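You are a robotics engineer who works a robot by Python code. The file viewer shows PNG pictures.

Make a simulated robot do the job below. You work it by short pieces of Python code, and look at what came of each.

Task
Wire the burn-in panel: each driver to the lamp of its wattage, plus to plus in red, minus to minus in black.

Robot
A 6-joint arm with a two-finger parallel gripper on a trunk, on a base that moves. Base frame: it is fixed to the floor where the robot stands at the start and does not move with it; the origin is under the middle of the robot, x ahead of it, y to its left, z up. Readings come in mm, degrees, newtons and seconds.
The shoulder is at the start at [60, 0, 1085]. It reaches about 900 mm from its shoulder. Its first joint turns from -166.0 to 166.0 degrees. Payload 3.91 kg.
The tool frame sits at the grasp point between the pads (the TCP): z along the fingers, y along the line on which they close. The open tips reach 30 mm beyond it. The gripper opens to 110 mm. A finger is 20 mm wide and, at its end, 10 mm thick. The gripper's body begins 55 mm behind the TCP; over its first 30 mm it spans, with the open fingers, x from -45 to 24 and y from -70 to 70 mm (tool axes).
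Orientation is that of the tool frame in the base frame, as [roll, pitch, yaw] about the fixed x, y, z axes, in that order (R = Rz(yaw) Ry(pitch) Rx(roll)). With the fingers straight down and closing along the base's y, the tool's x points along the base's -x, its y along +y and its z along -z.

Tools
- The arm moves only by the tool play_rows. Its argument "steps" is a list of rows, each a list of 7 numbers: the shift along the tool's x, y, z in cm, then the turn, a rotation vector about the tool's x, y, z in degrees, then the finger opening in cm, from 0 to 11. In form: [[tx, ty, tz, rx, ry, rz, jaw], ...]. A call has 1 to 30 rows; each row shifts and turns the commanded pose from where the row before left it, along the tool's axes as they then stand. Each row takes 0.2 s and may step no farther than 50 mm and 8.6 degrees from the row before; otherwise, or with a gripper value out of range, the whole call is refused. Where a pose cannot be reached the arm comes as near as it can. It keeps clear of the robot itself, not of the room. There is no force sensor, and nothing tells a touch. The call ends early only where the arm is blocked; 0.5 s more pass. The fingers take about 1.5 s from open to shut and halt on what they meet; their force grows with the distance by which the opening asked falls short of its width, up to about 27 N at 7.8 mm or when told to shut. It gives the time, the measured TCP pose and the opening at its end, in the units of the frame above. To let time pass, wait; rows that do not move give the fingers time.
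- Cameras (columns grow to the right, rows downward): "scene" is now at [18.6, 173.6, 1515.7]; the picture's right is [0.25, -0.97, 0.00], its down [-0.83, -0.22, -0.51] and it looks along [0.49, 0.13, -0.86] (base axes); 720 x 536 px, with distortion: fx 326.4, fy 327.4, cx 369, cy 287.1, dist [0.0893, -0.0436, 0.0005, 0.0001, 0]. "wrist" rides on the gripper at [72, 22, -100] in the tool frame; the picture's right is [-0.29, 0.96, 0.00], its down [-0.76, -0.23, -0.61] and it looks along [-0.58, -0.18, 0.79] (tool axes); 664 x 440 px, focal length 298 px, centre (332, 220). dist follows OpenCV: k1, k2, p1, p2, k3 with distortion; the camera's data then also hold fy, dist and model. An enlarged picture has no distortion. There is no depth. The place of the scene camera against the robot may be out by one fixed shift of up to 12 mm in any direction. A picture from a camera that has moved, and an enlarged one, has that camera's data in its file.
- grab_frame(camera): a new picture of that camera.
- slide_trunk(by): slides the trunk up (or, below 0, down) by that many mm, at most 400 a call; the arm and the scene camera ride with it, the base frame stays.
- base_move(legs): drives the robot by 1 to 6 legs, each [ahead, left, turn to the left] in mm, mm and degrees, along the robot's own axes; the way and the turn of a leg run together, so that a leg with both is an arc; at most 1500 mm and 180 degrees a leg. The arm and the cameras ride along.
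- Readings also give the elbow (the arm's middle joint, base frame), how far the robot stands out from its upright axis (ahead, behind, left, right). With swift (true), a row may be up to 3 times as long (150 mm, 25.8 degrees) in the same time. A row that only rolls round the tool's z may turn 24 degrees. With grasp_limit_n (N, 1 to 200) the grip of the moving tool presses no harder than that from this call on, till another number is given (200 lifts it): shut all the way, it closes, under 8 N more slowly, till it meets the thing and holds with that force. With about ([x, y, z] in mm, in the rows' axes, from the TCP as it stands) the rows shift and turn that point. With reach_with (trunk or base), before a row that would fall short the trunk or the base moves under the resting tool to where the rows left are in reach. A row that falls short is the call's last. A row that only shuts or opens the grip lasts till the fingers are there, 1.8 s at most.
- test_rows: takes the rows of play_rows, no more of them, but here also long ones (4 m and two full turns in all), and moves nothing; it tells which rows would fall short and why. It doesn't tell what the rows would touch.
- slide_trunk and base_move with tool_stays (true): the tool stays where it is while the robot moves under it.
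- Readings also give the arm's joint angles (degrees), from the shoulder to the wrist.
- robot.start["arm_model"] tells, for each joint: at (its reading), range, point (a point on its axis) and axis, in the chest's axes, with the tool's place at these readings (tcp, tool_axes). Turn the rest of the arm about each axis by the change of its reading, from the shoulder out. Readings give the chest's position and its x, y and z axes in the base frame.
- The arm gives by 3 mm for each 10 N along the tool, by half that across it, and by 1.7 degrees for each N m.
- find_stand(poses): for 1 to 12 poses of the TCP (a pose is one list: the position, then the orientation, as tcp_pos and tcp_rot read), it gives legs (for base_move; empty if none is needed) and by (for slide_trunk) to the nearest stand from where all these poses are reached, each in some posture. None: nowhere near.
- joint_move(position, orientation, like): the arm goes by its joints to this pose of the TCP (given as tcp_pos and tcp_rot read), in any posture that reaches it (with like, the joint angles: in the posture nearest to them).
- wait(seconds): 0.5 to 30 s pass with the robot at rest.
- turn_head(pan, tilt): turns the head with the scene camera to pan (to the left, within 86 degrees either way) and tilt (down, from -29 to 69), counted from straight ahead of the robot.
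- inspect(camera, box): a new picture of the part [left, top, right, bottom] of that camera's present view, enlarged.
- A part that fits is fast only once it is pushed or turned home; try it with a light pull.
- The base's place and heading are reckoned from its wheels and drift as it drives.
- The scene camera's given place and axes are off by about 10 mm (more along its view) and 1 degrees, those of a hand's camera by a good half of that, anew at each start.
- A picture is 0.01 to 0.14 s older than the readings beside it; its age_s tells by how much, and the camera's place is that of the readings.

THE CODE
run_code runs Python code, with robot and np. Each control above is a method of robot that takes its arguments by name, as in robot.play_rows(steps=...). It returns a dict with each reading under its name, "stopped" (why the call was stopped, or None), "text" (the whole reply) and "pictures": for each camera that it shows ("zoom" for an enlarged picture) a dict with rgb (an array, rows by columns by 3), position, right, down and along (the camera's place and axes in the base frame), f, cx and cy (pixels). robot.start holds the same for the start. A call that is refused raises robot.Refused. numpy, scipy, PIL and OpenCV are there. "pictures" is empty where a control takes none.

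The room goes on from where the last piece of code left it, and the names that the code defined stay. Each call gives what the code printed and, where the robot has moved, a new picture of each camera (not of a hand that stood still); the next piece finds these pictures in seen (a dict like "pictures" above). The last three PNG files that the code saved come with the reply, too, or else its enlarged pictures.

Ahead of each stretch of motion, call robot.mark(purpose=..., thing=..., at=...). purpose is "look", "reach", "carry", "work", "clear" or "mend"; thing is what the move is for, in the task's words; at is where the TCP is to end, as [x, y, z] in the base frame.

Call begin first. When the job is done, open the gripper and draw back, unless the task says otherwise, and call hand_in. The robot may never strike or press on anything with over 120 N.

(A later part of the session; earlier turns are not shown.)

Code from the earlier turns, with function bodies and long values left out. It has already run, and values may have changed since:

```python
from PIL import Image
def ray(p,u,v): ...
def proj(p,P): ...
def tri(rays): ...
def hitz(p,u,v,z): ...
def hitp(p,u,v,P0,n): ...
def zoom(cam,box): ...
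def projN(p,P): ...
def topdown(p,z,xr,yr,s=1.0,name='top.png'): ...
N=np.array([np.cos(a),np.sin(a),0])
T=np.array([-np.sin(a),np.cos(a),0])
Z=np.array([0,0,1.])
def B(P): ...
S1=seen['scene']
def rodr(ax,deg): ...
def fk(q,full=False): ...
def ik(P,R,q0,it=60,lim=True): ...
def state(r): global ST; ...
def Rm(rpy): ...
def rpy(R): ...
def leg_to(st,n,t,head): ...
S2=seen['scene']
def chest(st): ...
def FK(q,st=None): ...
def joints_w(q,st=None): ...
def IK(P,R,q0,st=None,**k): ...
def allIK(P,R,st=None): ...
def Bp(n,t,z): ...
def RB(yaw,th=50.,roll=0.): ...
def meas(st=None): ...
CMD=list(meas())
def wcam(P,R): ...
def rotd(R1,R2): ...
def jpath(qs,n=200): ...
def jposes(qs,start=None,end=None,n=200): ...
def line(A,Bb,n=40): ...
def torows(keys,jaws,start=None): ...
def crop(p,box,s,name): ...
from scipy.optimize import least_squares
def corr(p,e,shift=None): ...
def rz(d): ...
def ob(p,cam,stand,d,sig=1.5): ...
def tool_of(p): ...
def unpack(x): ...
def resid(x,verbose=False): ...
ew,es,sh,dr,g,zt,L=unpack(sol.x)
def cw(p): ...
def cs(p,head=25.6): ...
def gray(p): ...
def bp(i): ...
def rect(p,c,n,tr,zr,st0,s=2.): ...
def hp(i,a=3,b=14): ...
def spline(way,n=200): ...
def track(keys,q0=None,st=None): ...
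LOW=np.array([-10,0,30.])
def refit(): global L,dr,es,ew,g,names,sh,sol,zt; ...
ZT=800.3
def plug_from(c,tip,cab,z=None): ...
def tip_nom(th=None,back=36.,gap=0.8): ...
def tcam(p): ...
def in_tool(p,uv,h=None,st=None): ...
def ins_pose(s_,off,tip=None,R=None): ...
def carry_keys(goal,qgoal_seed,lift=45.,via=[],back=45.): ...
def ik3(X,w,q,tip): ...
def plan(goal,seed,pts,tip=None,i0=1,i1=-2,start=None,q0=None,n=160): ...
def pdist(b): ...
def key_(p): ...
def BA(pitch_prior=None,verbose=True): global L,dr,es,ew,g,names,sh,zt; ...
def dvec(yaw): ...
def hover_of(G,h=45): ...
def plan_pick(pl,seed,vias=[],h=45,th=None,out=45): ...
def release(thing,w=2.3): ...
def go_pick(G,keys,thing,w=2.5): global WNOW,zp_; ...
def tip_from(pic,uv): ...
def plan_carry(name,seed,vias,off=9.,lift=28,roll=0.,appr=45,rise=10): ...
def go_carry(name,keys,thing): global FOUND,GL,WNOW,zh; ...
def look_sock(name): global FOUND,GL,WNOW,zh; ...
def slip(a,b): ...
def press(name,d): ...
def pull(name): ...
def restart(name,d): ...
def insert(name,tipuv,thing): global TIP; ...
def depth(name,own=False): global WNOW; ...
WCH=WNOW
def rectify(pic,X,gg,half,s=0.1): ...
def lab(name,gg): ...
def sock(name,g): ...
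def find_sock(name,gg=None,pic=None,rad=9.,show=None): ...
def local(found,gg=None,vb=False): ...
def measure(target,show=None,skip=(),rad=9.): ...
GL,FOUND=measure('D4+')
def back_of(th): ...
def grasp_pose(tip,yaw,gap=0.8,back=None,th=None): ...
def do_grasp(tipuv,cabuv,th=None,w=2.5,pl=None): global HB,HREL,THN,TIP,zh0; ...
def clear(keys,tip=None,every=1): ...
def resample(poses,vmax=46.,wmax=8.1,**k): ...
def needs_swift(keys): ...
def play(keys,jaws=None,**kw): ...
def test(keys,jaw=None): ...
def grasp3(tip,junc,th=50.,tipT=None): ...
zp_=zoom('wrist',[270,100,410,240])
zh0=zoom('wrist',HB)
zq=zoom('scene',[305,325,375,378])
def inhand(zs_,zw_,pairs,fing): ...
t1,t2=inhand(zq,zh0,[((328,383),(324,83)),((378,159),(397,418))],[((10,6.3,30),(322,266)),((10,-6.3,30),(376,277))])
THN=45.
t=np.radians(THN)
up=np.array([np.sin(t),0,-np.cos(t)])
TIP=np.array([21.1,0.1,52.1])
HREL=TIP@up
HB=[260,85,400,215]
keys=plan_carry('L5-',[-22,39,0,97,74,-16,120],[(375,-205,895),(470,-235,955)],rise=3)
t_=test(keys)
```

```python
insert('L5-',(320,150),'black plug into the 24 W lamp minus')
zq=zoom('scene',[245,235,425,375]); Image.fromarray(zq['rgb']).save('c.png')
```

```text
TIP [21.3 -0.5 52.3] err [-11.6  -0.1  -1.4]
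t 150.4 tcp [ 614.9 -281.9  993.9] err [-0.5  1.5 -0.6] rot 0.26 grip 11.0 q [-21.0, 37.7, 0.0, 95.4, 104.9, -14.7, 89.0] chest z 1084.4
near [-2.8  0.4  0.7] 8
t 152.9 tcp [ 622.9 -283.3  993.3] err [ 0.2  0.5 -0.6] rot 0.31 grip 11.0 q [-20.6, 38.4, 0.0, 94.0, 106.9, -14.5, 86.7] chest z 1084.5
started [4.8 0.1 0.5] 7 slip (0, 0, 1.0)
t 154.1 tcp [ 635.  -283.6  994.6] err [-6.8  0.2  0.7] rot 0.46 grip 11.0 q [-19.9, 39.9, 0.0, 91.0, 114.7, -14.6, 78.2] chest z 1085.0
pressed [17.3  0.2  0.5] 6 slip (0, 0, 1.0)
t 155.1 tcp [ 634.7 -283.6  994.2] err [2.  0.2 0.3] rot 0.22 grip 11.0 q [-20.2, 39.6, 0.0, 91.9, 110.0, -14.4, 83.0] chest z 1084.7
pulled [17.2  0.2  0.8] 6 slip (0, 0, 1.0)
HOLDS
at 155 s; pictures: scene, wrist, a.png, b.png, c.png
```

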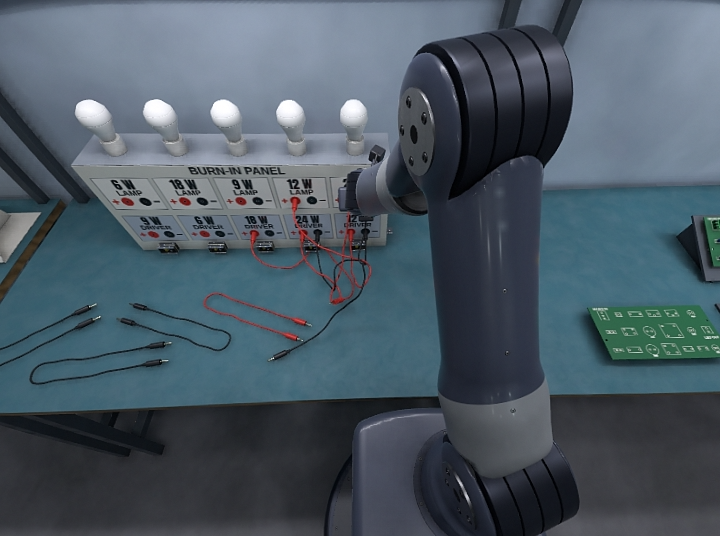

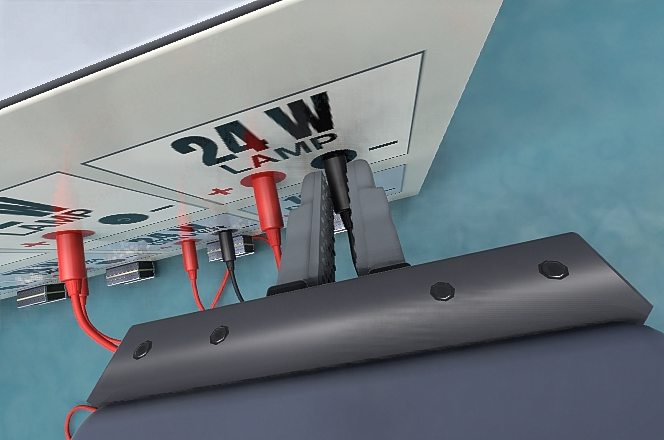

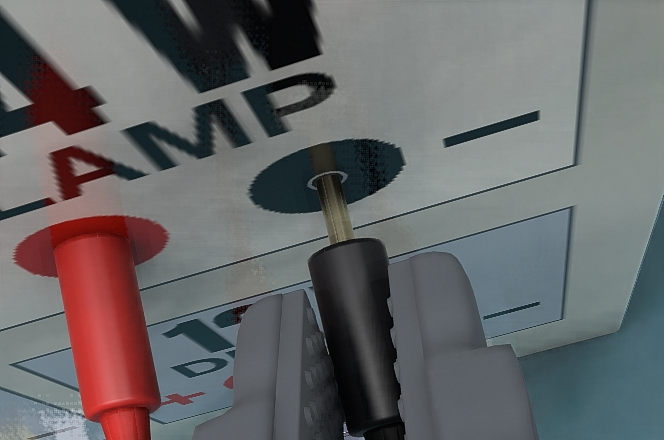

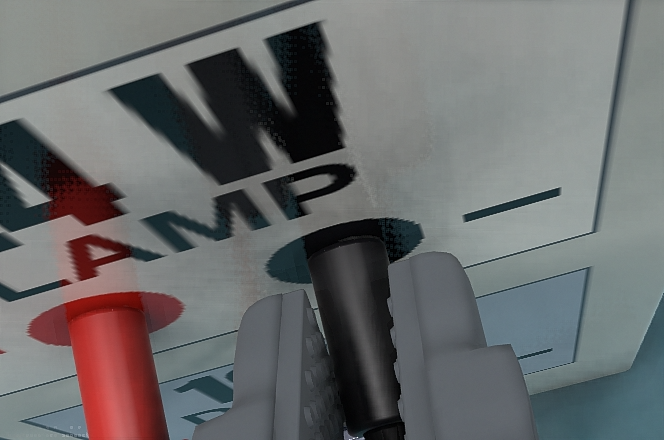

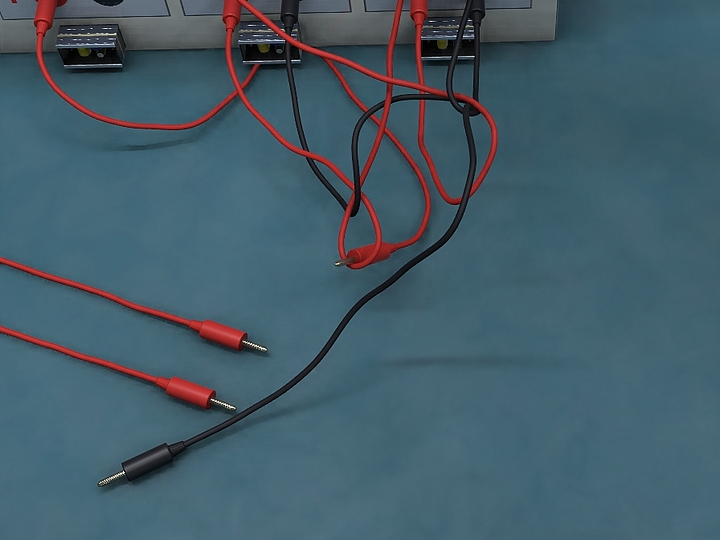

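```python
pl=plug_from(cs(zq),(98,485),(185,445)); print(allIK(*grasp_pose(*pl,th=45)))
G,keys=plan_pick(pl,[-30,55,0,100,100,50,15],[(520,-250,1015),(400,-150,950)],h=50,th=45); clear(keys+[G],LOW,3); t_=test(keys); print(len(keys),t_)
if t_.startswith('every'):
    release('black plug in the 24 W lamp minus')
    go_pick(G,keys,'12 W black lead, second plug'); zq=zoom('scene',[235,310,325,380])
```

```text
plug tip [326.  -50.  805.8] yaw 116.0 len 54.3
[array([ -31.7,   59. ,    0. ,   99. , -106.7,  -47.4, -149.7]), array([-31.8,  59. ,   0. ,  99. ,  73.4,  47.4,  30.3])]
q from [-20.1  39.4   0.   92.2 110.  -14.1  83. ] to [-30.7  50.2   0.  101.4  67.2  50.   38.3] ik err 0.0 limit margin 33.1
tip [ 636. -284.  980.] tilt 45 hand: over bench 180, from panel 19 | arm axis: panel 134 plugs 154 [114. -15.  79.]
tip [ 565. -271. 1011.] tilt 46 hand: over bench 209, from panel 84 | arm axis: panel 206 plugs 223 [109.  -6.  72.]
tip [ 499. -238. 1013.] tilt 47 hand: over bench 209, from panel 144 | arm axis: panel 261 plugs 266 [99.  7. 65.]
tip [ 446. -195.  987.] tilt 44 hand: over bench 183, from panel 190 | arm axis: panel 287 plugs 277 [89. 20. 58.]
tip [ 402. -152.  952.] tilt 42 hand: over bench 149, from panel 211 | arm axis: panel 293 plugs 269 [79. 32. 52.]
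tip [ 362. -111.  912.] tilt 43 hand: over bench 111, from panel 225 | arm axis: panel 279 plugs 255 [70. 44. 46.]
tip [345. -90. 865.] tilt 45 hand: over bench 65, from panel 213 | arm axis: panel 254 plugs 221 [66. 50. 39.]
tip [342. -83. 800.] tilt 45 hand: over bench 0, from panel 217 | arm axis: panel 257 plugs 214 [73. 47. 30.]
20 every row is in reach
t 155.8 tcp [ 634.  -283.7  992.6] err [-0.2  0.1 -1.3] rot 0.26 grip 23.1 q [-20.1, 39.7, 0.0, 91.9, 109.8, -14.4, 83.2] chest z 1084.7
t 160.1 tcp [ 351.1 -102.4  884.7] err [-0.1 -0.7 -1.2] rot 0.29 grip 24.9 q [-30.7, 50.2, 0.0, 101.3, 66.9, 50.0, 38.7] chest z 1084.7
at 160 s; pictures: scene, wrist, 581_zoom.png, 582_zoom.png
```

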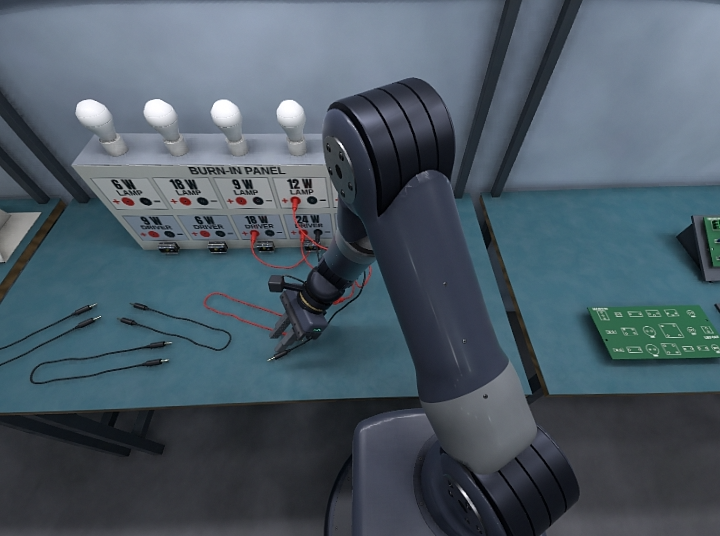

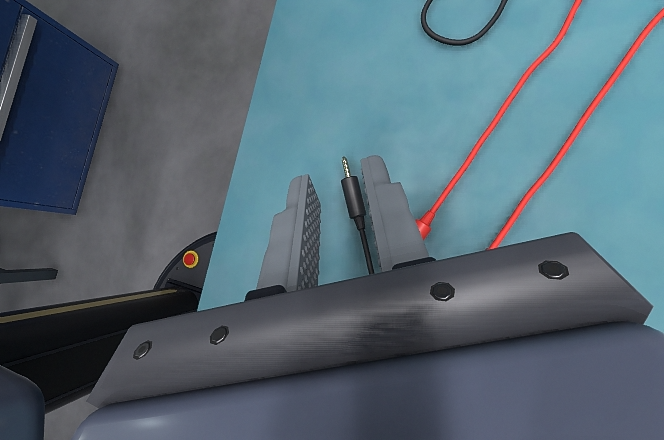

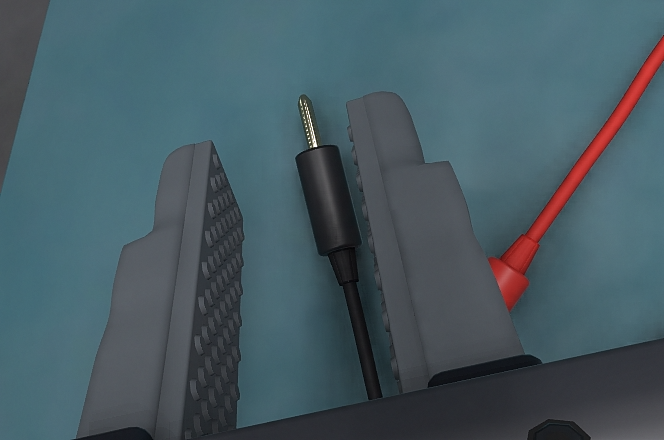

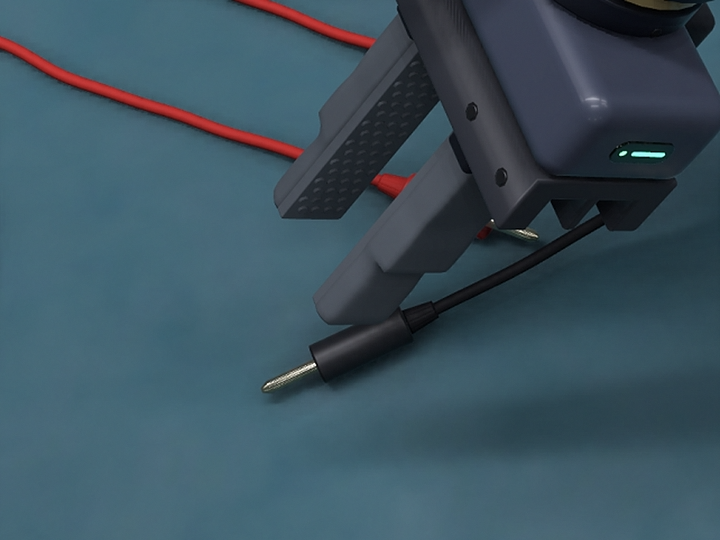

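```python
c1=cs(zq); c2=cw(zp_)
Pt_,e1=tri([ray(c1,262,390),ray(c2,303,95)]); Pj_,e2=tri([ray(c1,436,309),ray(c2,348,283)]); print(B(Pt_),e1,B(Pj_),e2,np.linalg.norm(Pt_-Pj_))
do_grasp((303,95),(348,283),th=45); print(HB,TIP)
zq=zoom('scene',[240,320,310,373])
```

```text
[325.9 -51.3 805.5] [1.4432522255456486, 1.4432522255455766] [ 349.6 -100.1  807.5] [1.1083245499086958, 1.1083245499088024] 54.30249758898977
plug tip [326.1 -52.9 805.8] yaw 116.2 len 53.7
t 161.4 tcp [347.5 -97.6 827.7] err [-0.8  0.2 -0.9] rot 0.35 grip 25.0 q [-31.5, 59.1, 0.0, 99.1, 73.2, 47.4, 30.3] chest z 1084.8
t 162.1 tcp [347.9 -97.7 827.7] err [-0.4  0.1 -0.9] rot 0.30 grip 10.9 q [-31.4, 59.1, 0.0, 99.2, 73.4, 47.4, 30.1] chest z 1084.8
axis rel. TCP [-21.  -21.2 -22.6]
[np.float64(259.0), np.float64(83.0), np.float64(399.0), np.float64(213.0)] [20.6  0.  51.2]
at 162 s; pictures: scene, wrist, 587_zoom.png, 588_zoom.png
```

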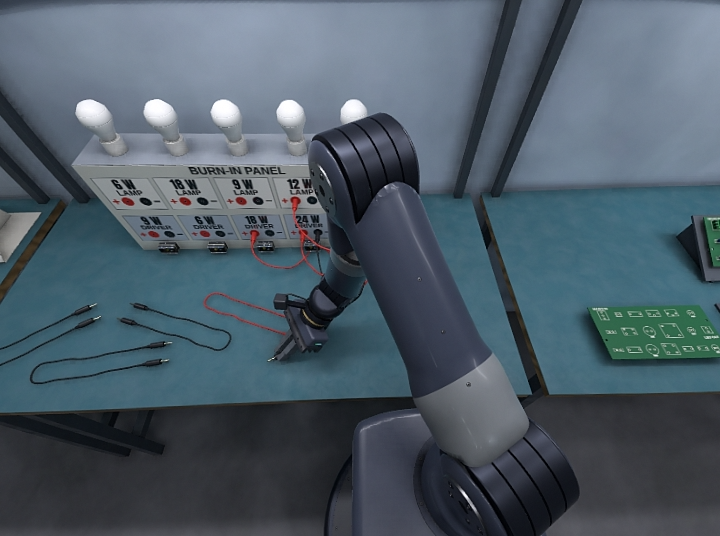

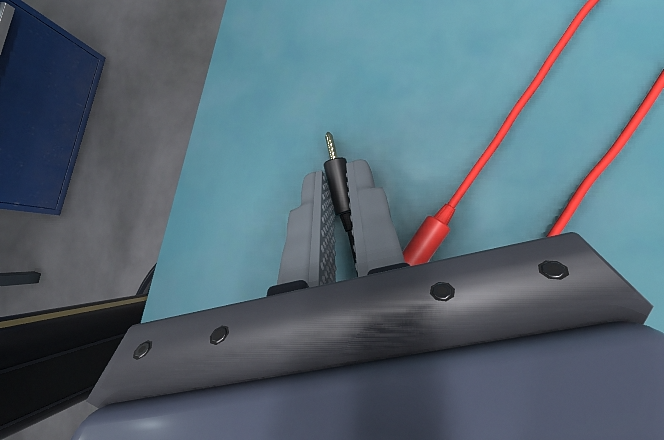

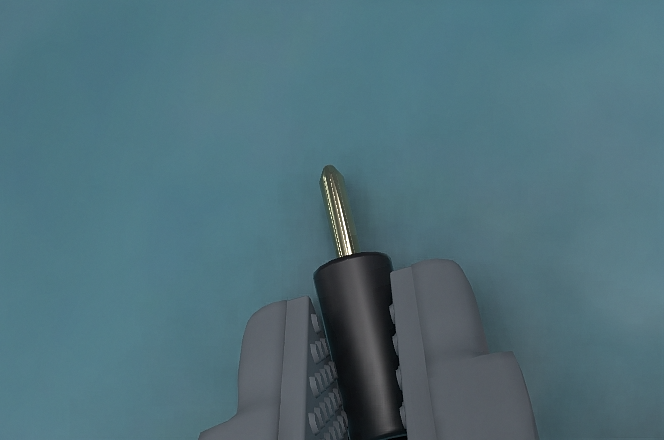

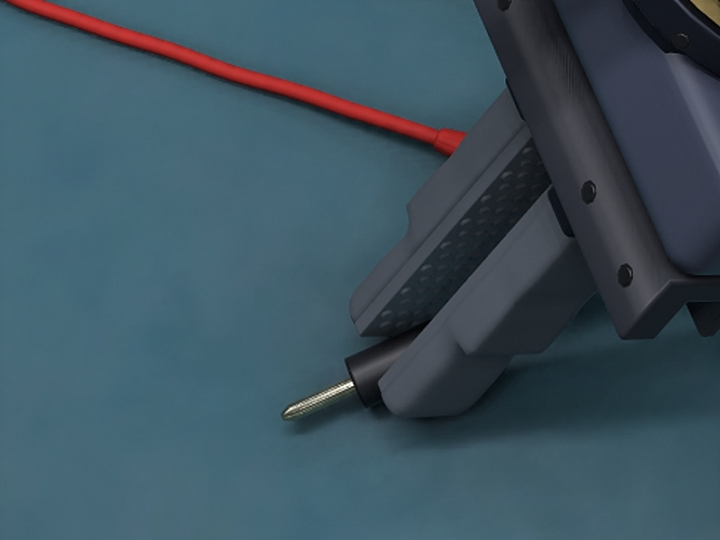

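```python
keys=plan_carry('L4-',[-36,44,0,84,115,-25,85],[(375,-75,900),(480,-120,965)],rise=3); clear(keys,None,4); t_=test(keys); print(len(keys),t_)
if t_.startswith('every'): go_carry('L4-',keys,'black plug to the 12 W lamp minus')
```

```text
q from [-31.5  59.1   0.   99.3  73.3  47.4  29.8] to [-36.2  44.    0.   83.7 116.6 -27.   87.1] ik err 0.0 limit margin 36.2
tip [326. -52. 824.] tilt 45 hand: over bench 17, from panel 216 | arm axis: panel 257 plugs 214 [72. 48. 32.]
tip [369. -72. 894.] tilt 38 hand: over bench 90, from panel 229 | arm axis: panel 301 plugs 265 [79. 32. 47.]
tip [ 434. -102.  947.] tilt 39 hand: over bench 141, from panel 209 | arm axis: panel 302 plugs 279 [89. 14. 62.]
tip [ 510. -130.  968.] tilt 41 hand: over bench 161, from panel 161 | arm axis: panel 271 plugs 259 [99. -5. 77.]
tip [ 592. -150.  973.] tilt 44 hand: over bench 166, from panel 95 | arm axis: panel 212 plugs 210 [108. -23.  92.]
tip [ 661. -151.  971.] tilt 45 hand: over bench 164, from panel 30 | arm axis: panel 146 plugs 154 [117. -27.  87.]
21 every row is in reach
t 166.7 tcp [ 610.7 -150.5  989.3] err [ 0.4  0.7 -3. ] rot 0.13 grip 11.0 q [-36.1, 44.3, 0.0, 83.4, 117.0, -27.0, 86.7] chest z 1084.7
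{'L3+': [0.4, -0.1], 'L3-': [0.7, -0.2], 'L3m': [-1.6, 0.5], 'L3b': [-1.1, 0.6], 'L4-': [-0.1, -0.3], 'L4p': [-0.5, 0.3], 'L4m': [0.6, -0.2], 'L4a': [-0.5, 0.2], 'L4b': [-0.4, 0.3], 'L5p': [-0.1, -0.1], 'L5a': [0.9, -0.3]}
fit px 2.0 [669.1  -0.3  -0.1 859.2]
expected tip px [327.5 162.5] socket px [325.8 102.4]
at 167 s; pictures: scene, wrist, a.png
```

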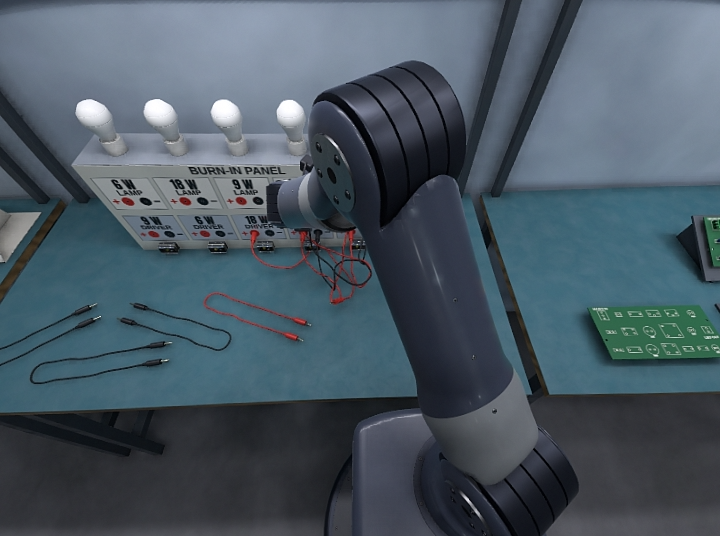

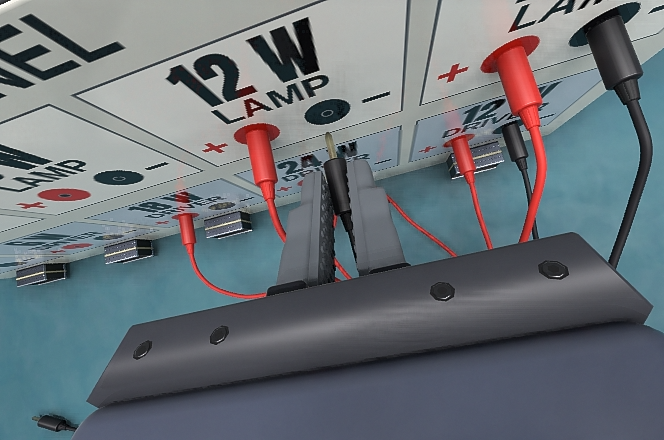

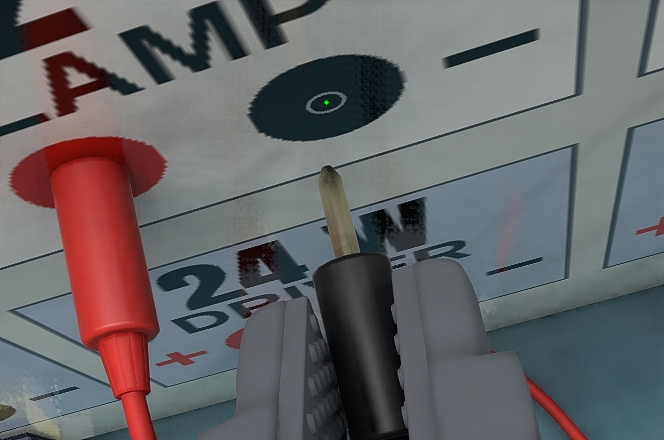

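```python
insert('L4-',(327,165),'black plug into the 12 W lamp minus')
zq=zoom('scene',[240,222,390,334]); Image.fromarray(zq['rgb']).save('c.png')
```

```text
TIP [20.4 -0.2 50.9] err [-8.8  2.4 -2.4]
t 167.5 tcp [ 615.9 -151.6  993.8] err [-0.1  1.9 -1. ] rot 0.15 grip 11.0 q [-35.5, 44.4, 0.0, 82.6, 118.3, -26.9, 84.8] chest z 1084.7
near [-3.5  0.1  0.4] 11
t 168.5 tcp [ 624.3 -153.3  994.2] err [ 0.2  0.4 -0.2] rot 0.22 grip 11.0 q [-35.0, 45.1, 0.0, 81.2, 119.4, -27.0, 83.2] chest z 1084.8
started [ 4.1 -0.2  1.1] 10 slip (0, 0, 1.0)
t 169.4 tcp [ 637.3 -152.5  994.3] err [-5.8  1.1 -0.1] rot 0.41 grip 11.0 q [-34.0, 46.5, 0.0, 78.2, 123.2, -27.1, 78.4] chest z 1085.2
pressed [17.1 -0.2  0.9] 10 slip (0, 0, 1.0)
t 170.0 tcp [ 637.2 -152.6  994. ] err [ 2.1  1.1 -0.4] rot 0.13 grip 11.0 q [-34.2, 46.3, 0.0, 78.9, 121.2, -26.8, 80.6] chest z 1083.9
pulled [17.  -0.1  1.2] 10 slip (0, 0, 1.0)
HOLDS
at 170 s; pictures: scene, wrist, a.png, b.png, c.png
```

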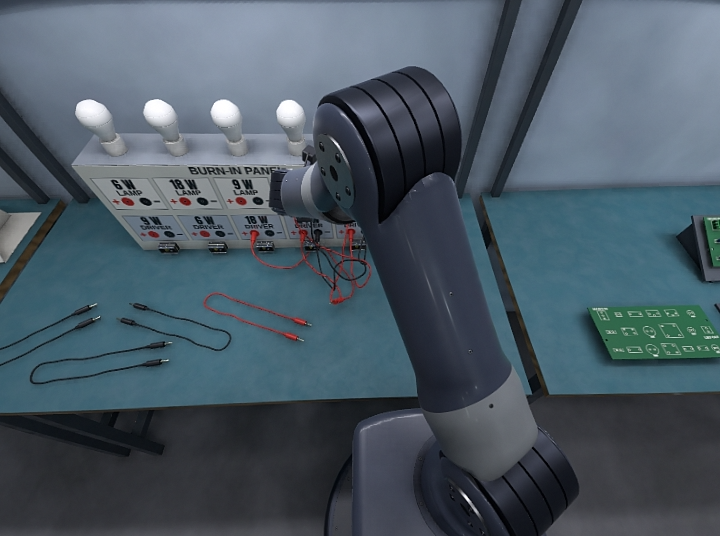

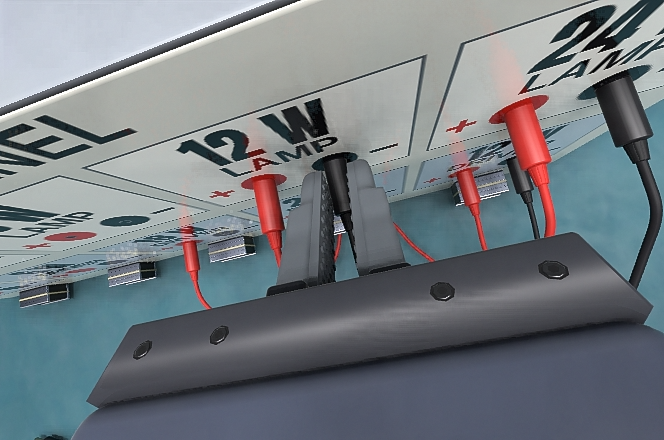

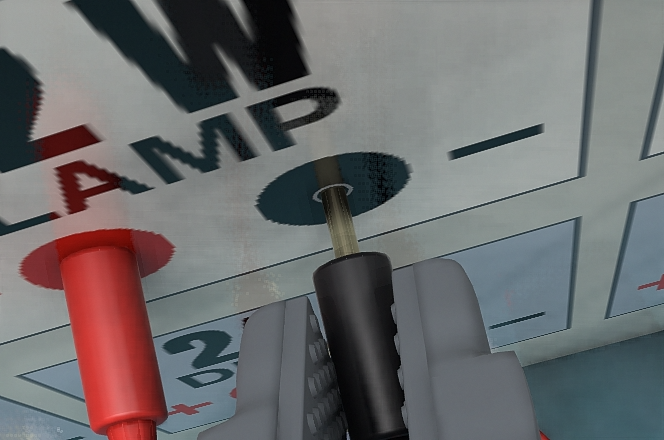

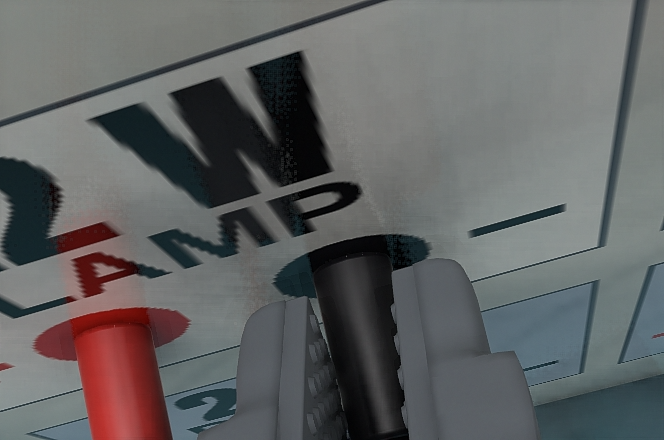

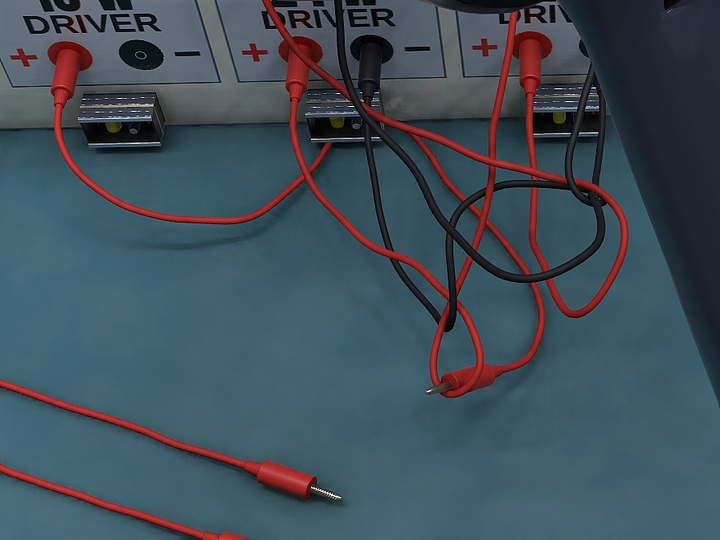

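```python
zft=zoom('scene',[0,390,200,490]); c=cs(S2)
for uv in [(129,455),(163,452),(118,412),(153,412)]: print(uv,B(hitz(c,*uv,0)),B(hitz(c,*uv,45)))
cc=cw(WCH)
for uv in [(165,235),(178,290),(90,205),(120,215),(113,315)]:
    o,d=ray(cc,*uv); print(uv,[B(o+d*(tq-o@T)/(d@T)).round() for tq in (-255,-300)])
print('base',B(np.r_[ST['robot x, y, heading'][:2],0]),ST['robot x, y, heading'],B(ST['chest position']),ST['stands out'])
c=cs(S1,0)
for uv in [(187,425),(149,491),(154,359)]: print('stand',B(hitz(c,*uv,800)))
```

```text
(129, 455) [280.3 694.5   0. ] [273.  665.8  45. ]
(163, 452) [284.8 562.5   0. ] [277.3 537.7  45. ]
(118, 412) [451.4 805.6   0. ] [439.  773.7  45. ]
(153, 412) [444.3 657.1   0. ] [432.1 629.6  45. ]
(165, 235) [array([ 137., -255.,  809.]), array([ 344., -300., 1041.])]
(178, 290) [array([1908., -255., 2971.]), array([   1., -300.,  622.])]
(90, 205) [array([ 170., -255.,  894.]), array([ 338., -300., 1025.])]
(120, 215) [array([ 165., -255.,  874.]), array([ 339., -300., 1029.])]
(113, 315) [array([ 684., -255., 1345.]), array([ 238., -300.,  937.])]
base [  13.1 -425.6    0. ] [202.9, -374.3, 25.4] [  12.1 -424.5 1083.9] [648.0, 296.0, 340.0, 296.0]
stand [833.  687.9 800. ]
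stand [644.9 682.7 800. ]
stand [1139.3  955.7  800. ]
at 170 s; pictures: 661_zoom.png
```

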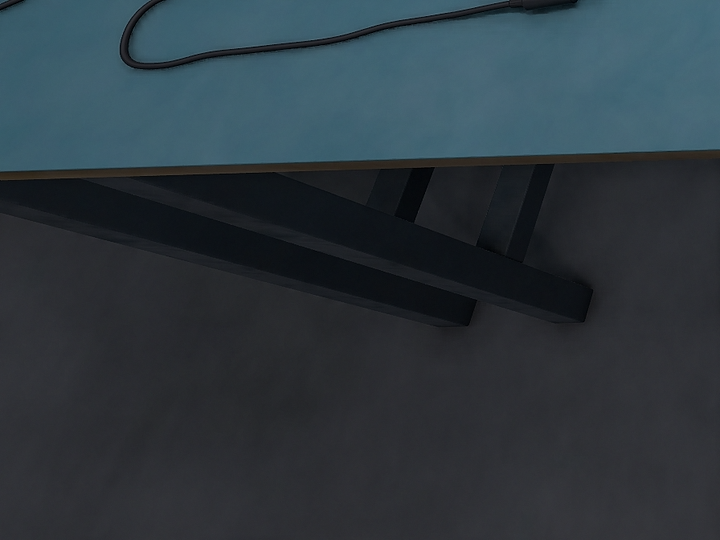

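```python
release('black plug in the 12 W lamp minus')
Rv=RB(75,35); Pv=Bp(480,-330,1000)-Rv@LOW
a_=B(CMD[0]+CMD[1]@LOW-45*CMD[1][:,2])
poses,qs=plan((Pv,Rv),[-10,35,0,110,85,40,40],[a_,(540,-230,1015),(484,-324,1002)],tip=LOW)
keys=resample(poses,vmax=42,wmax=7.8); clear(keys,LOW,3); t_=test(keys); print(t_)
robot.mark(purpose='reach',thing='black lead at the left, to fish out the red lead',at=[float(v) for v in Bp(490,410,830)])
if t_.startswith('every'):
    play(keys,2.5)
    r=state(robot.slide_trunk(by=60)); print(r['stopped'],r['chest position'])
    leg=leg_to(ST,45,335,26.7); print(leg)
    r=state(robot.base_move(legs=[leg])); print(r['text']); print(B(np.r_[r['robot x, y, heading'][:2],0])); CMD=list(meas())
```

```text
t 170.7 tcp [ 637.1 -153.8  992.5] err [ 0.5 -0.1 -1.9] rot 0.20 grip 23.3 q [-34.2, 46.4, 0.0, 78.9, 120.9, -26.8, 80.9] chest z 1083.9
q from [-34.1  46.3   0.   78.7 121.8 -26.9  79.9] to [  2.9  25.1   0.  102.3  44.   54.3  73.9] ik err 0.0 limit margin 40.3
tip [ 639. -154.  980.] tilt 45 hand: over bench 180, from panel 15 | arm axis: panel 131 plugs 152 [123. -28.  79.]
tip [ 591. -167. 1007.] tilt 48 hand: over bench 205, from panel 58 | arm axis: panel 182 plugs 205 [110. -15.  78.]
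tip [ 544. -225. 1015.] tilt 48 hand: over bench 212, from panel 99 | arm axis: panel 216 plugs 230 [86. 10. 77.]
tip [ 506. -286. 1010.] tilt 42 hand: over bench 207, from panel 123 | arm axis: panel 219 plugs 249 [60. 37. 76.]
tip [ 484. -324. 1002.] tilt 35 hand: over bench 202, from panel 124 | arm axis: panel 213 plugs 258 [44. 54. 75.]
tip [ 480. -330. 1000.] tilt 35 hand: over bench 200, from panel 129 | arm axis: panel 219 plugs 262 [44. 54. 74.]
every row is in reach
t 174.6 tcp [ 476.5 -338.5 1030. ] err [-1.2  0.2 -0.3] rot 0.33 grip 25.2 q [2.6, 25.1, 0.0, 102.4, 43.8, 53.8, 74.5] chest z 1084.1
None [202.5, -374.9, 1143.1]
[23.509048749502163, 760.887181942017, 1.3000000000000007]
time_s: 180.1
tcp_pos: [255.0, 619.9, 1089.0]
tcp_rot: [-179.9, -34.8, 102.4]
grip_width: 25.2
joint angles: [2.6, 25.2, 0.0, 102.4, 43.8, 53.8, 74.4]
elbow: [56.1, 402.7, 1487.3]
trunk travel left (down, up): [-584.0, 6.0]
robot x, y, heading: [-117.4, 321.6, 26.9]
stands out: [516.0, 296.0, 296.0, 296.0]
chest position: [-114.8, 325.0, 1143.8]
chest axes: [[0.8928, 0.4504, -0.0006], [-0.4504, 0.8928, -0.0002], [0.0004, 0.0005, 1.0]]
head pan, tilt: [-0.1, 54.9]
[ 39.6 340.1   0. ]
at 180 s; pictures: scene, wrist
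```

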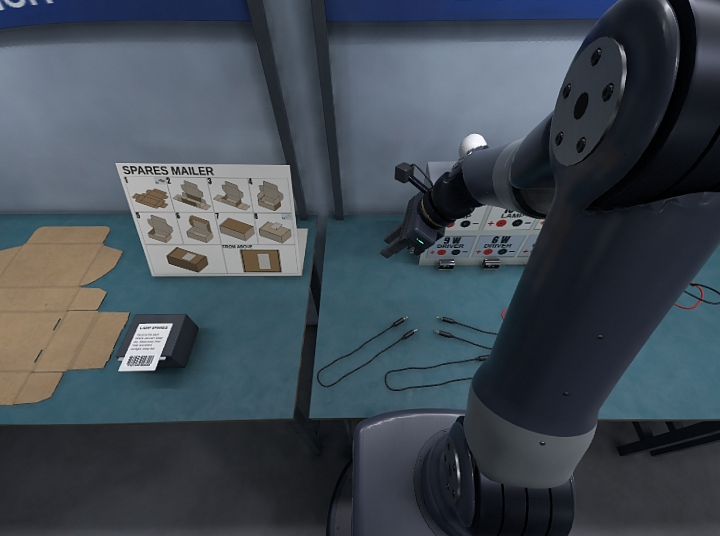

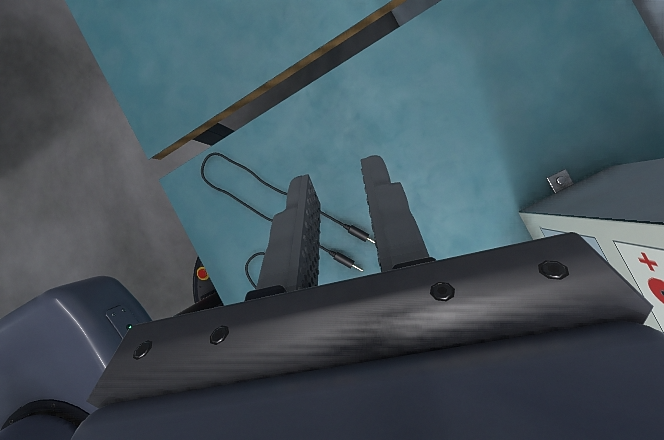

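```python
def cs(p,head=None): return corr(p,es,rz(25.6 if p['position'][1]<0 else (0 if abs(p['position'][1]-173)<8 else 26.9))@sh)
S5=seen['scene']; W7=seen['wrist']; print(S5['position'])
zq=zoom('scene',[410,200,550,285]); zk=zoom('scene',[310,295,510,405]); zw_=zoom('wrist',[490,140,664,280])
```

```text
[-158.1  473.9 1582.2]
at 180 s; pictures: 668_zoom.png, 669_zoom.png, 670_zoom.png
```

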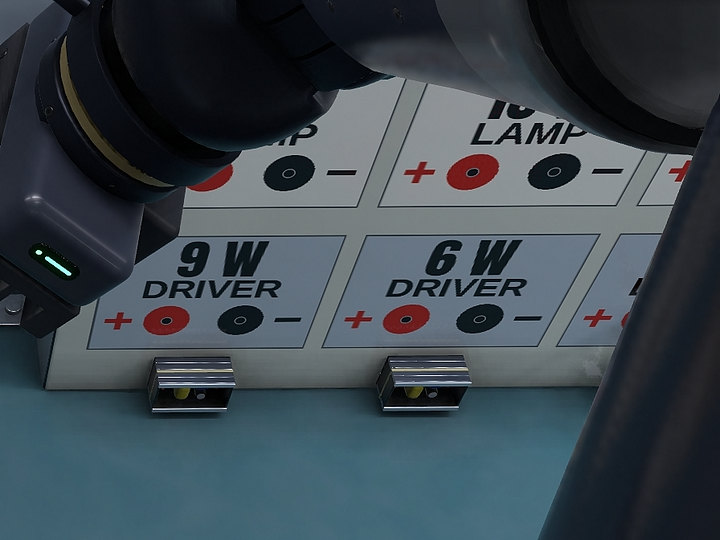

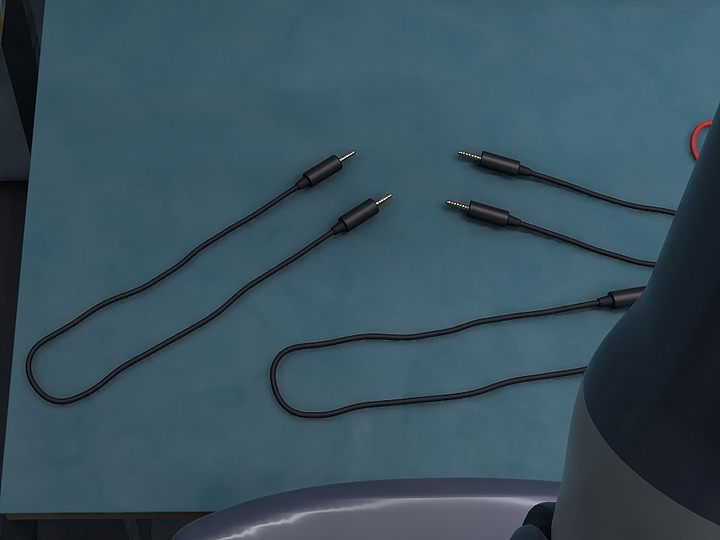

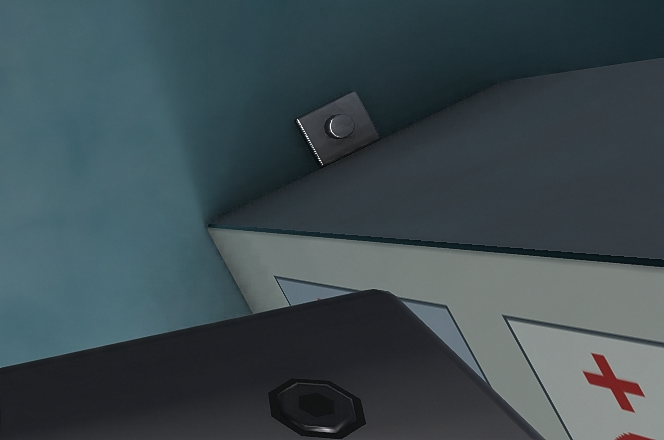

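```python
c1=cs(zq); c2=cw(zw_)
obs={'L1-':(288,173),'L2+':(472,172),'L2-':(553,171),'D1+':(166,320),'D1-':(240,320),'D2+':(406,319),'D2-':(479,318)}
def mk(x): return GL+np.r_[x[0],x[1],x[2],0,0,0,0]
s_=least_squares(lambda x: np.concatenate([proj(c1,sock(k,mk(x)))-uv for k,uv in obs.items()]),np.zeros(3)); print(mk(s_.x),np.abs(s_.fun).max())
print('wrist: front-left corner',B(hitz(c2,208,226,800)),'rear-left',B(hitz(c2,500,83,800)),'bolt',B(hitz(c2,340,126,805)),'scene corner',B(hitz(c1,46,389,800)))
print('L1p',B(hitp(c2,613,383,sock('L1+',mk(s_.x)),N)),B(sock('L1p',mk(s_.x))))
ck=cs(zk)
pk1b=plug_from(ck,(357,150),(298,186)); pk1a=plug_from(ck,(393,195),(333,231)); pk3b=plug_from(ck,(458,152),(533,173)); pk3a=plug_from(ck,(447,202),(522,224))
print('edges',B(hitz(ck,43,0,800)),B(hitz(ck,1,512,800)),B(hitz(ck,170,512,800)))
c=cs(S5); print('upright',B(hitz(c,331,219,800)),B(hitz(c,343,219,800)),'stand',B(hitz(c,302,275,800)),B(hitz(c,307,229,800)))
```

```text
[672.5  -1.4  -0.2 130.6  40.2 859.2 970.2] 0.7961103721937093
wrist: front-left corner [674.  339.9 800. ] rear-left [791.2 340.3 800. ] bolt [732.2 353.8 805. ] scene corner [672.7 338.4 800. ]
L1p [673.4 305.9 969.4] [673.4 305.7 970.5]
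plug tip [494.5 383.9 805.8] yaw -57.0 len 54.2
plug tip [456.9 360.6 805.8] yaw -58.3 len 53.5
plug tip [491.9 308.9 805.8] yaw 71.0 len 56.0
plug tip [450.8 322.  805.8] yaw 70.7 len 54.6
edges [640.3 628.6 800. ] [241.  626.7 800. ] [239.9 520.6 800. ]
upright [872.6 614.2 800. ] [872.3 573.9 800. ] stand [640.4 687.4 800. ] [827.1 690.2 800. ]
at 180 s; pictures: none, as the robot has not moved
```

```python
GL=mk(s_.x); GL[0]=673.; g=GL.copy()
def rev_pose(tip,yaw,th=40.,gap=0.):
    R=RB(yaw+180,th); return np.r_[(tip-30*dvec(yaw))[:2],ZT+gap]-R@LOW,R
G=rev_pose(*pk1b); print(allIK(*G)); H=hover_of(G,45)
b_=B(H[0]+H[1]@LOW+18*Z-6*H[1][:,2]); a_=B(CMD[0]+CMD[1]@LOW-4*Z)
poses,qs=plan(H,[-10,55,0,95,60,60,35],[a_,b_],tip=LOW); keys=resample(poses,vmax=42,wmax=7.8); clear(keys+[G],LOW,3); t_=test(keys); print(t_)
for n_,t__,z_,yw,th in [(760,500,1330,-10,35),(790,300,1330,-25,35),(790,140,1330,-37,35),(790,140,1200,-37,35),(790,430,1200,-15,35),(800,500,950,-20,40),(790,580,830,-30,40),(600,600,825,-40,40),(330,590,825,-35,40)]:
    R=RB(yw,th); print((n_,t__,z_),[q for q in allIK(Bp(n_,t__,z_)-R@LOW,R)])
if t_.startswith('every'): go_pick(G,keys,'black lead at the left, to fish out the red lead')
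```

```text
[array([   6.8,   69.4,    0. ,   83.5, -145.3,  -60.3, -156.3]), array([ 6.8, 69.4,  0. , 83.6, 34.7, 60.3, 23.7])]
q from [  2.5  25.    0.  102.6  44.   53.6  74.5] to [ 7.4 62.1  0.  85.9 32.9 64.5 26.5] ik err 0.0 limit margin 48.2
tip [ 508.  448. 1047.] tilt 34 hand: over bench 246, from panel 114 | arm axis: panel 183 plugs 494 [44. 54. 72.]
tip [500. 428. 974.] tilt 34 hand: over bench 173, from panel 101 | arm axis: panel 151 plugs 430 [39. 59. 53.]
tip [486. 401. 894.] tilt 39 hand: over bench 93, from panel 79 | arm axis: panel 119 plugs 353 [33. 65. 33.]
tip [482. 403. 853.] tilt 40 hand: over bench 53, from panel 75 | arm axis: panel 113 plugs 327 [33. 65. 27.]
tip [478. 409. 800.] tilt 40 hand: over bench 0, from panel 79 | arm axis: panel 117 plugs 307 [35. 60. 24.]
every row is in reach
(760, 500, 1330) [array([ -18.7,   46.5,    0. ,   19. ,  -16.1,   83.2, -153.9]), array([-18.7,  46.5,   0. ,  19. , 163.9, -83.2,  26.1])]
(790, 300, 1330) [array([  -1.1,   50. ,    0. ,   12.8,  -14.7,   85.3, -156.8])]
(790, 140, 1330) []
(790, 140, 1200) [array([  12.2,   50.4,    0. ,   34.6,  -15.7,   63.4, -152. ])]
(790, 430, 1200) [array([ -12. ,   45.8,    0. ,   42.5,  -17.4,   60.8, -148.5]), array([-12. ,  45.8,   0. ,  42.5, 162.6, -60.8,  31.4])]
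(800, 500, 950) [array([ -20.2,   65.2,    0. ,   53.3,  -43.5,   37.1, -110. ]), array([-20.2,  65.2,   0. ,  53.3, 136.5, -37.2,  70. ])]
(790, 580, 830) [array([-28.8,  85.5,   0. ,  32.8, -46.8,  49. , -93.3]), array([-28.8,  85.5,   0. ,  32.8, 133.2, -49. ,  86.7])]
(600, 600, 825) [array([-42.1,  70.8,   0. ,  70.2, -57. ,  49.4, -55.1]), array([-42.1,  70.8,   0. ,  70.2, 123. , -49.4, 124.9])]
(330, 590, 825) [array([-71.6,  61.1,   0. , 106.3, -60.6,  45. , -17.1]), array([-71.7,  61.1,   0. , 106.3, 119.4, -45. , 162.8])]
t 182.4 tcp [490.9 393.2 883.1] err [ 2.7 -0.4  0.7] rot 0.25 grip 25.2 q [7.4, 62.2, 0.0, 85.6, 32.5, 64.8, 26.8] chest z 1143.8
at 182 s; pictures: scene, wrist, 674_zoom.png
```

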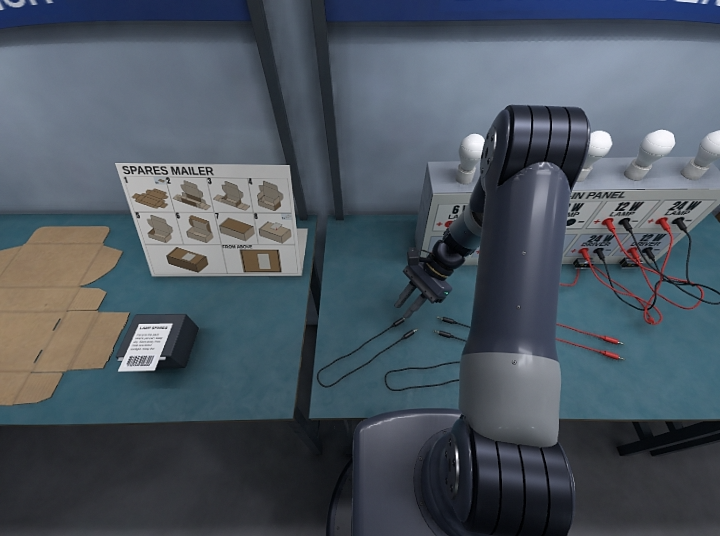

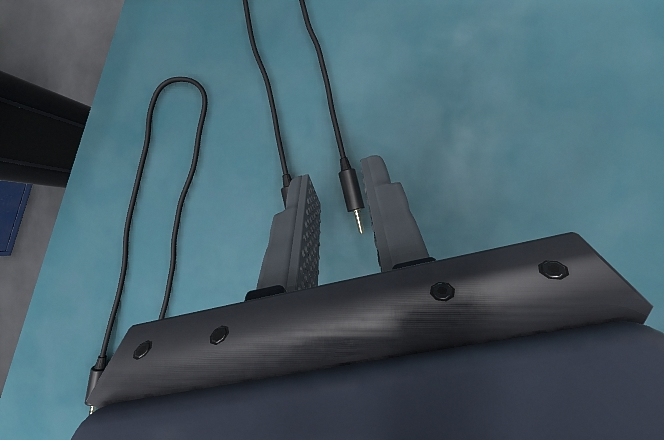

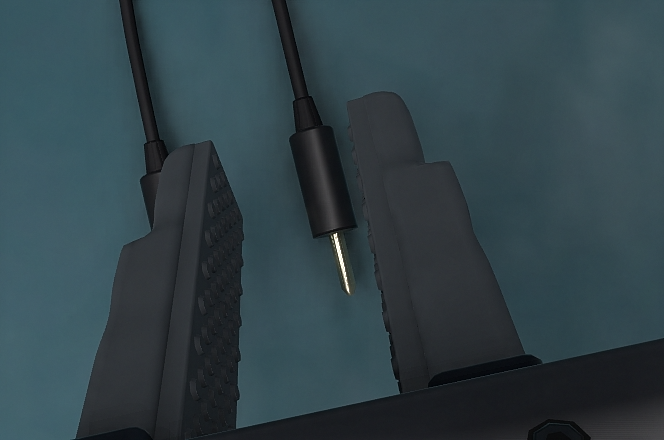

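```python
pl=plug_from(cw(zp_),(349,295),(302,97)); G=rev_pose(*pl)
play(resample(spline([tuple(CMD),(G[0]+14*Z,G[1]),G]),vmax=28),2.5); play([tuple(CMD)],0.0)
Rs=RB(-12,50); Ps=Bp(745,500,1320)-Rs@LOW; print(allIK(Ps,Rs))
poses,qs=plan((Ps,Rs),[-20,40,0,35,-25,55,-145],[B(CMD[0]+CMD[1]@LOW+35*Z),(450,490,1020),(520,520,1230),(735,500,1318)],tip=LOW)
keys=resample(poses,vmax=40,wmax=7.8); clear(keys,LOW,2); t_=test(keys); print(len(keys),t_)
```

```text
plug tip [494.2 383.9 805.8] yaw -57.1 len 54.5
t 183.9 tcp [485.2 398.1 829.3] err [ 0.9 -1.  -0.4] rot 0.27 grip 25.2 q [6.8, 69.5, 0.0, 83.2, 34.3, 60.4, 24.0] chest z 1143.8
t 184.6 tcp [487.1 396.4 830.4] err [ 2.7 -2.7  0.7] rot 0.46 grip 10.9 q [6.8, 69.4, 0.0, 83.3, 34.2, 60.5, 24.1] chest z 1143.8
[array([ -22.4,   32.9,    0. ,   49.8,  -31.1,   57. , -138. ]), array([-22.4,  32.9,   0. ,  49.7, 148.9, -57. ,  42. ])]
q from [ 6.8 69.3  0.  83.8 34.8 60.1 23.6] to [ -22.4   32.9    0.    49.8  -31.1   57.  -138. ] ik err 0.0 limit margin 34.0
tip [478. 409. 822.] tilt 40 hand: over bench 21, from panel 79 | arm axis: panel 117 plugs 317 [34. 61. 25.]
tip [476. 414. 868.] tilt 36 hand: over bench 65, from panel 89 | arm axis: panel 121 plugs 361 [31. 62. 17.]
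tip [469. 431. 906.] tilt 32 hand: over bench 100, from panel 93 | arm axis: panel 130 plugs 415 [26. 62.  7.]
tip [461. 452. 941.] tilt 27 hand: over bench 134, from panel 109 | arm axis: panel 150 plugs 464 [22. 61. -3.]
tip [454. 473. 976.] tilt 21 hand: over bench 168, from panel 149 | arm axis: panel 182 plugs 512 [ 18.  61. -13.]
tip [ 450.  488. 1013.] tilt 15 hand: over bench 206, from panel 180 | arm axis: panel 223 plugs 555 [ 14.  61. -23.]
tip [ 453.  497. 1055.] tilt 9 hand: over bench 250, from panel 188 | arm axis: panel 253 plugs 593 [ 10.  60. -33.]
tip [ 462.  505. 1102.] tilt 7 hand: over bench 299, from panel 194 | arm axis: panel 276 plugs 632 [  6.  60. -44.]
tip [ 477.  513. 1151.] tilt 13 hand: over bench 343, from panel 204 | arm axis: panel 301 plugs 668 [  1.  59. -56.]
tip [ 499.  518. 1198.] tilt 21 hand: over bench 387, from panel 220 | arm axis: panel 322 plugs 700 [ -4.  59. -68.]
tip [ 525.  520. 1235.] tilt 27 hand: over bench 422, from panel 222 | arm axis: panel 335 plugs 724 [ -9.  58. -82.]
tip [ 568.  516. 1264.] tilt 33 hand: over bench 452, from panel 202 | arm axis: panel 334 plugs 737 [-16.  58. -97.]
tip [ 630.  508. 1289.] tilt 40 hand: over bench 479, from panel 185 | arm axis: panel 325 plugs 745 [ -22.   57. -112.]
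tip [ 698.  501. 1309.] tilt 46 hand: over bench 504, from panel 191 | arm axis: panel 317 plugs 752 [ -28.   57. -128.]
tip [ 736.  500. 1318.] tilt 50 hand: over bench 518, from panel 199 | arm axis: panel 316 plugs 757 [ -32.   56. -137.]
tip [ 745.  500. 1320.] tilt 50 hand: over bench 520, from panel 200 | arm axis: panel 317 plugs 759 [ -31.   57. -138.]
30 every row is in reach
at 185 s; pictures: scene, wrist
```

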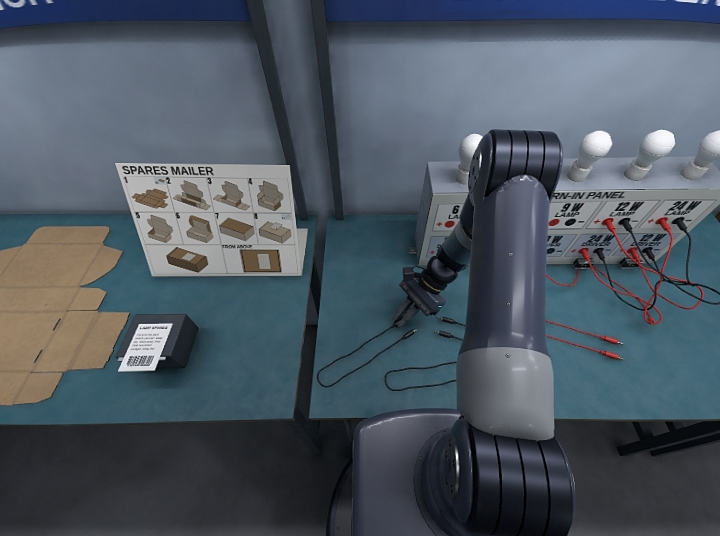

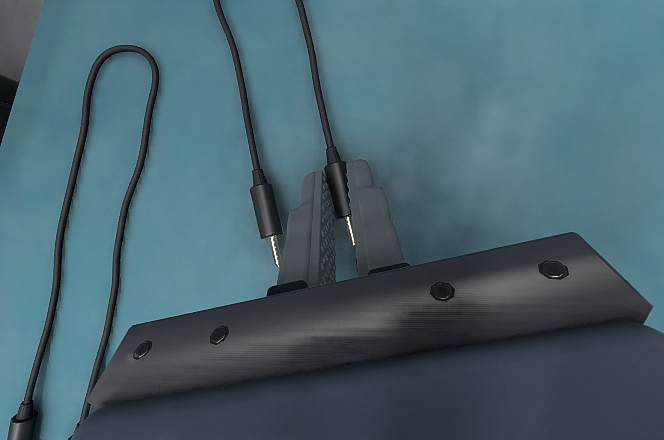

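```python
robot.mark(purpose='carry',thing='black lead as a hook for the red lead behind the panel',at=[float(v) for v in Ps])
keys=resample(poses,vmax=36,wmax=8.2,eout=(0.8,0.6,0.4,0.2))
play(keys,0.0)
zq=zoom('scene',[300,40,480,260]); WNOW=robot.grab_frame(camera='wrist')['pictures']['wrist']
```

```text
t 191.6 tcp [ 730.7  501.6 1347.8] err [ 1.9 -1.9  0.9] rot 0.33 grip 10.9 q [-22.2, 33.1, 0.0, 49.3, -30.8, 57.2, -138.6] chest z 1145.2
at 192 s; pictures: scene, wrist, 681_zoom.png
```

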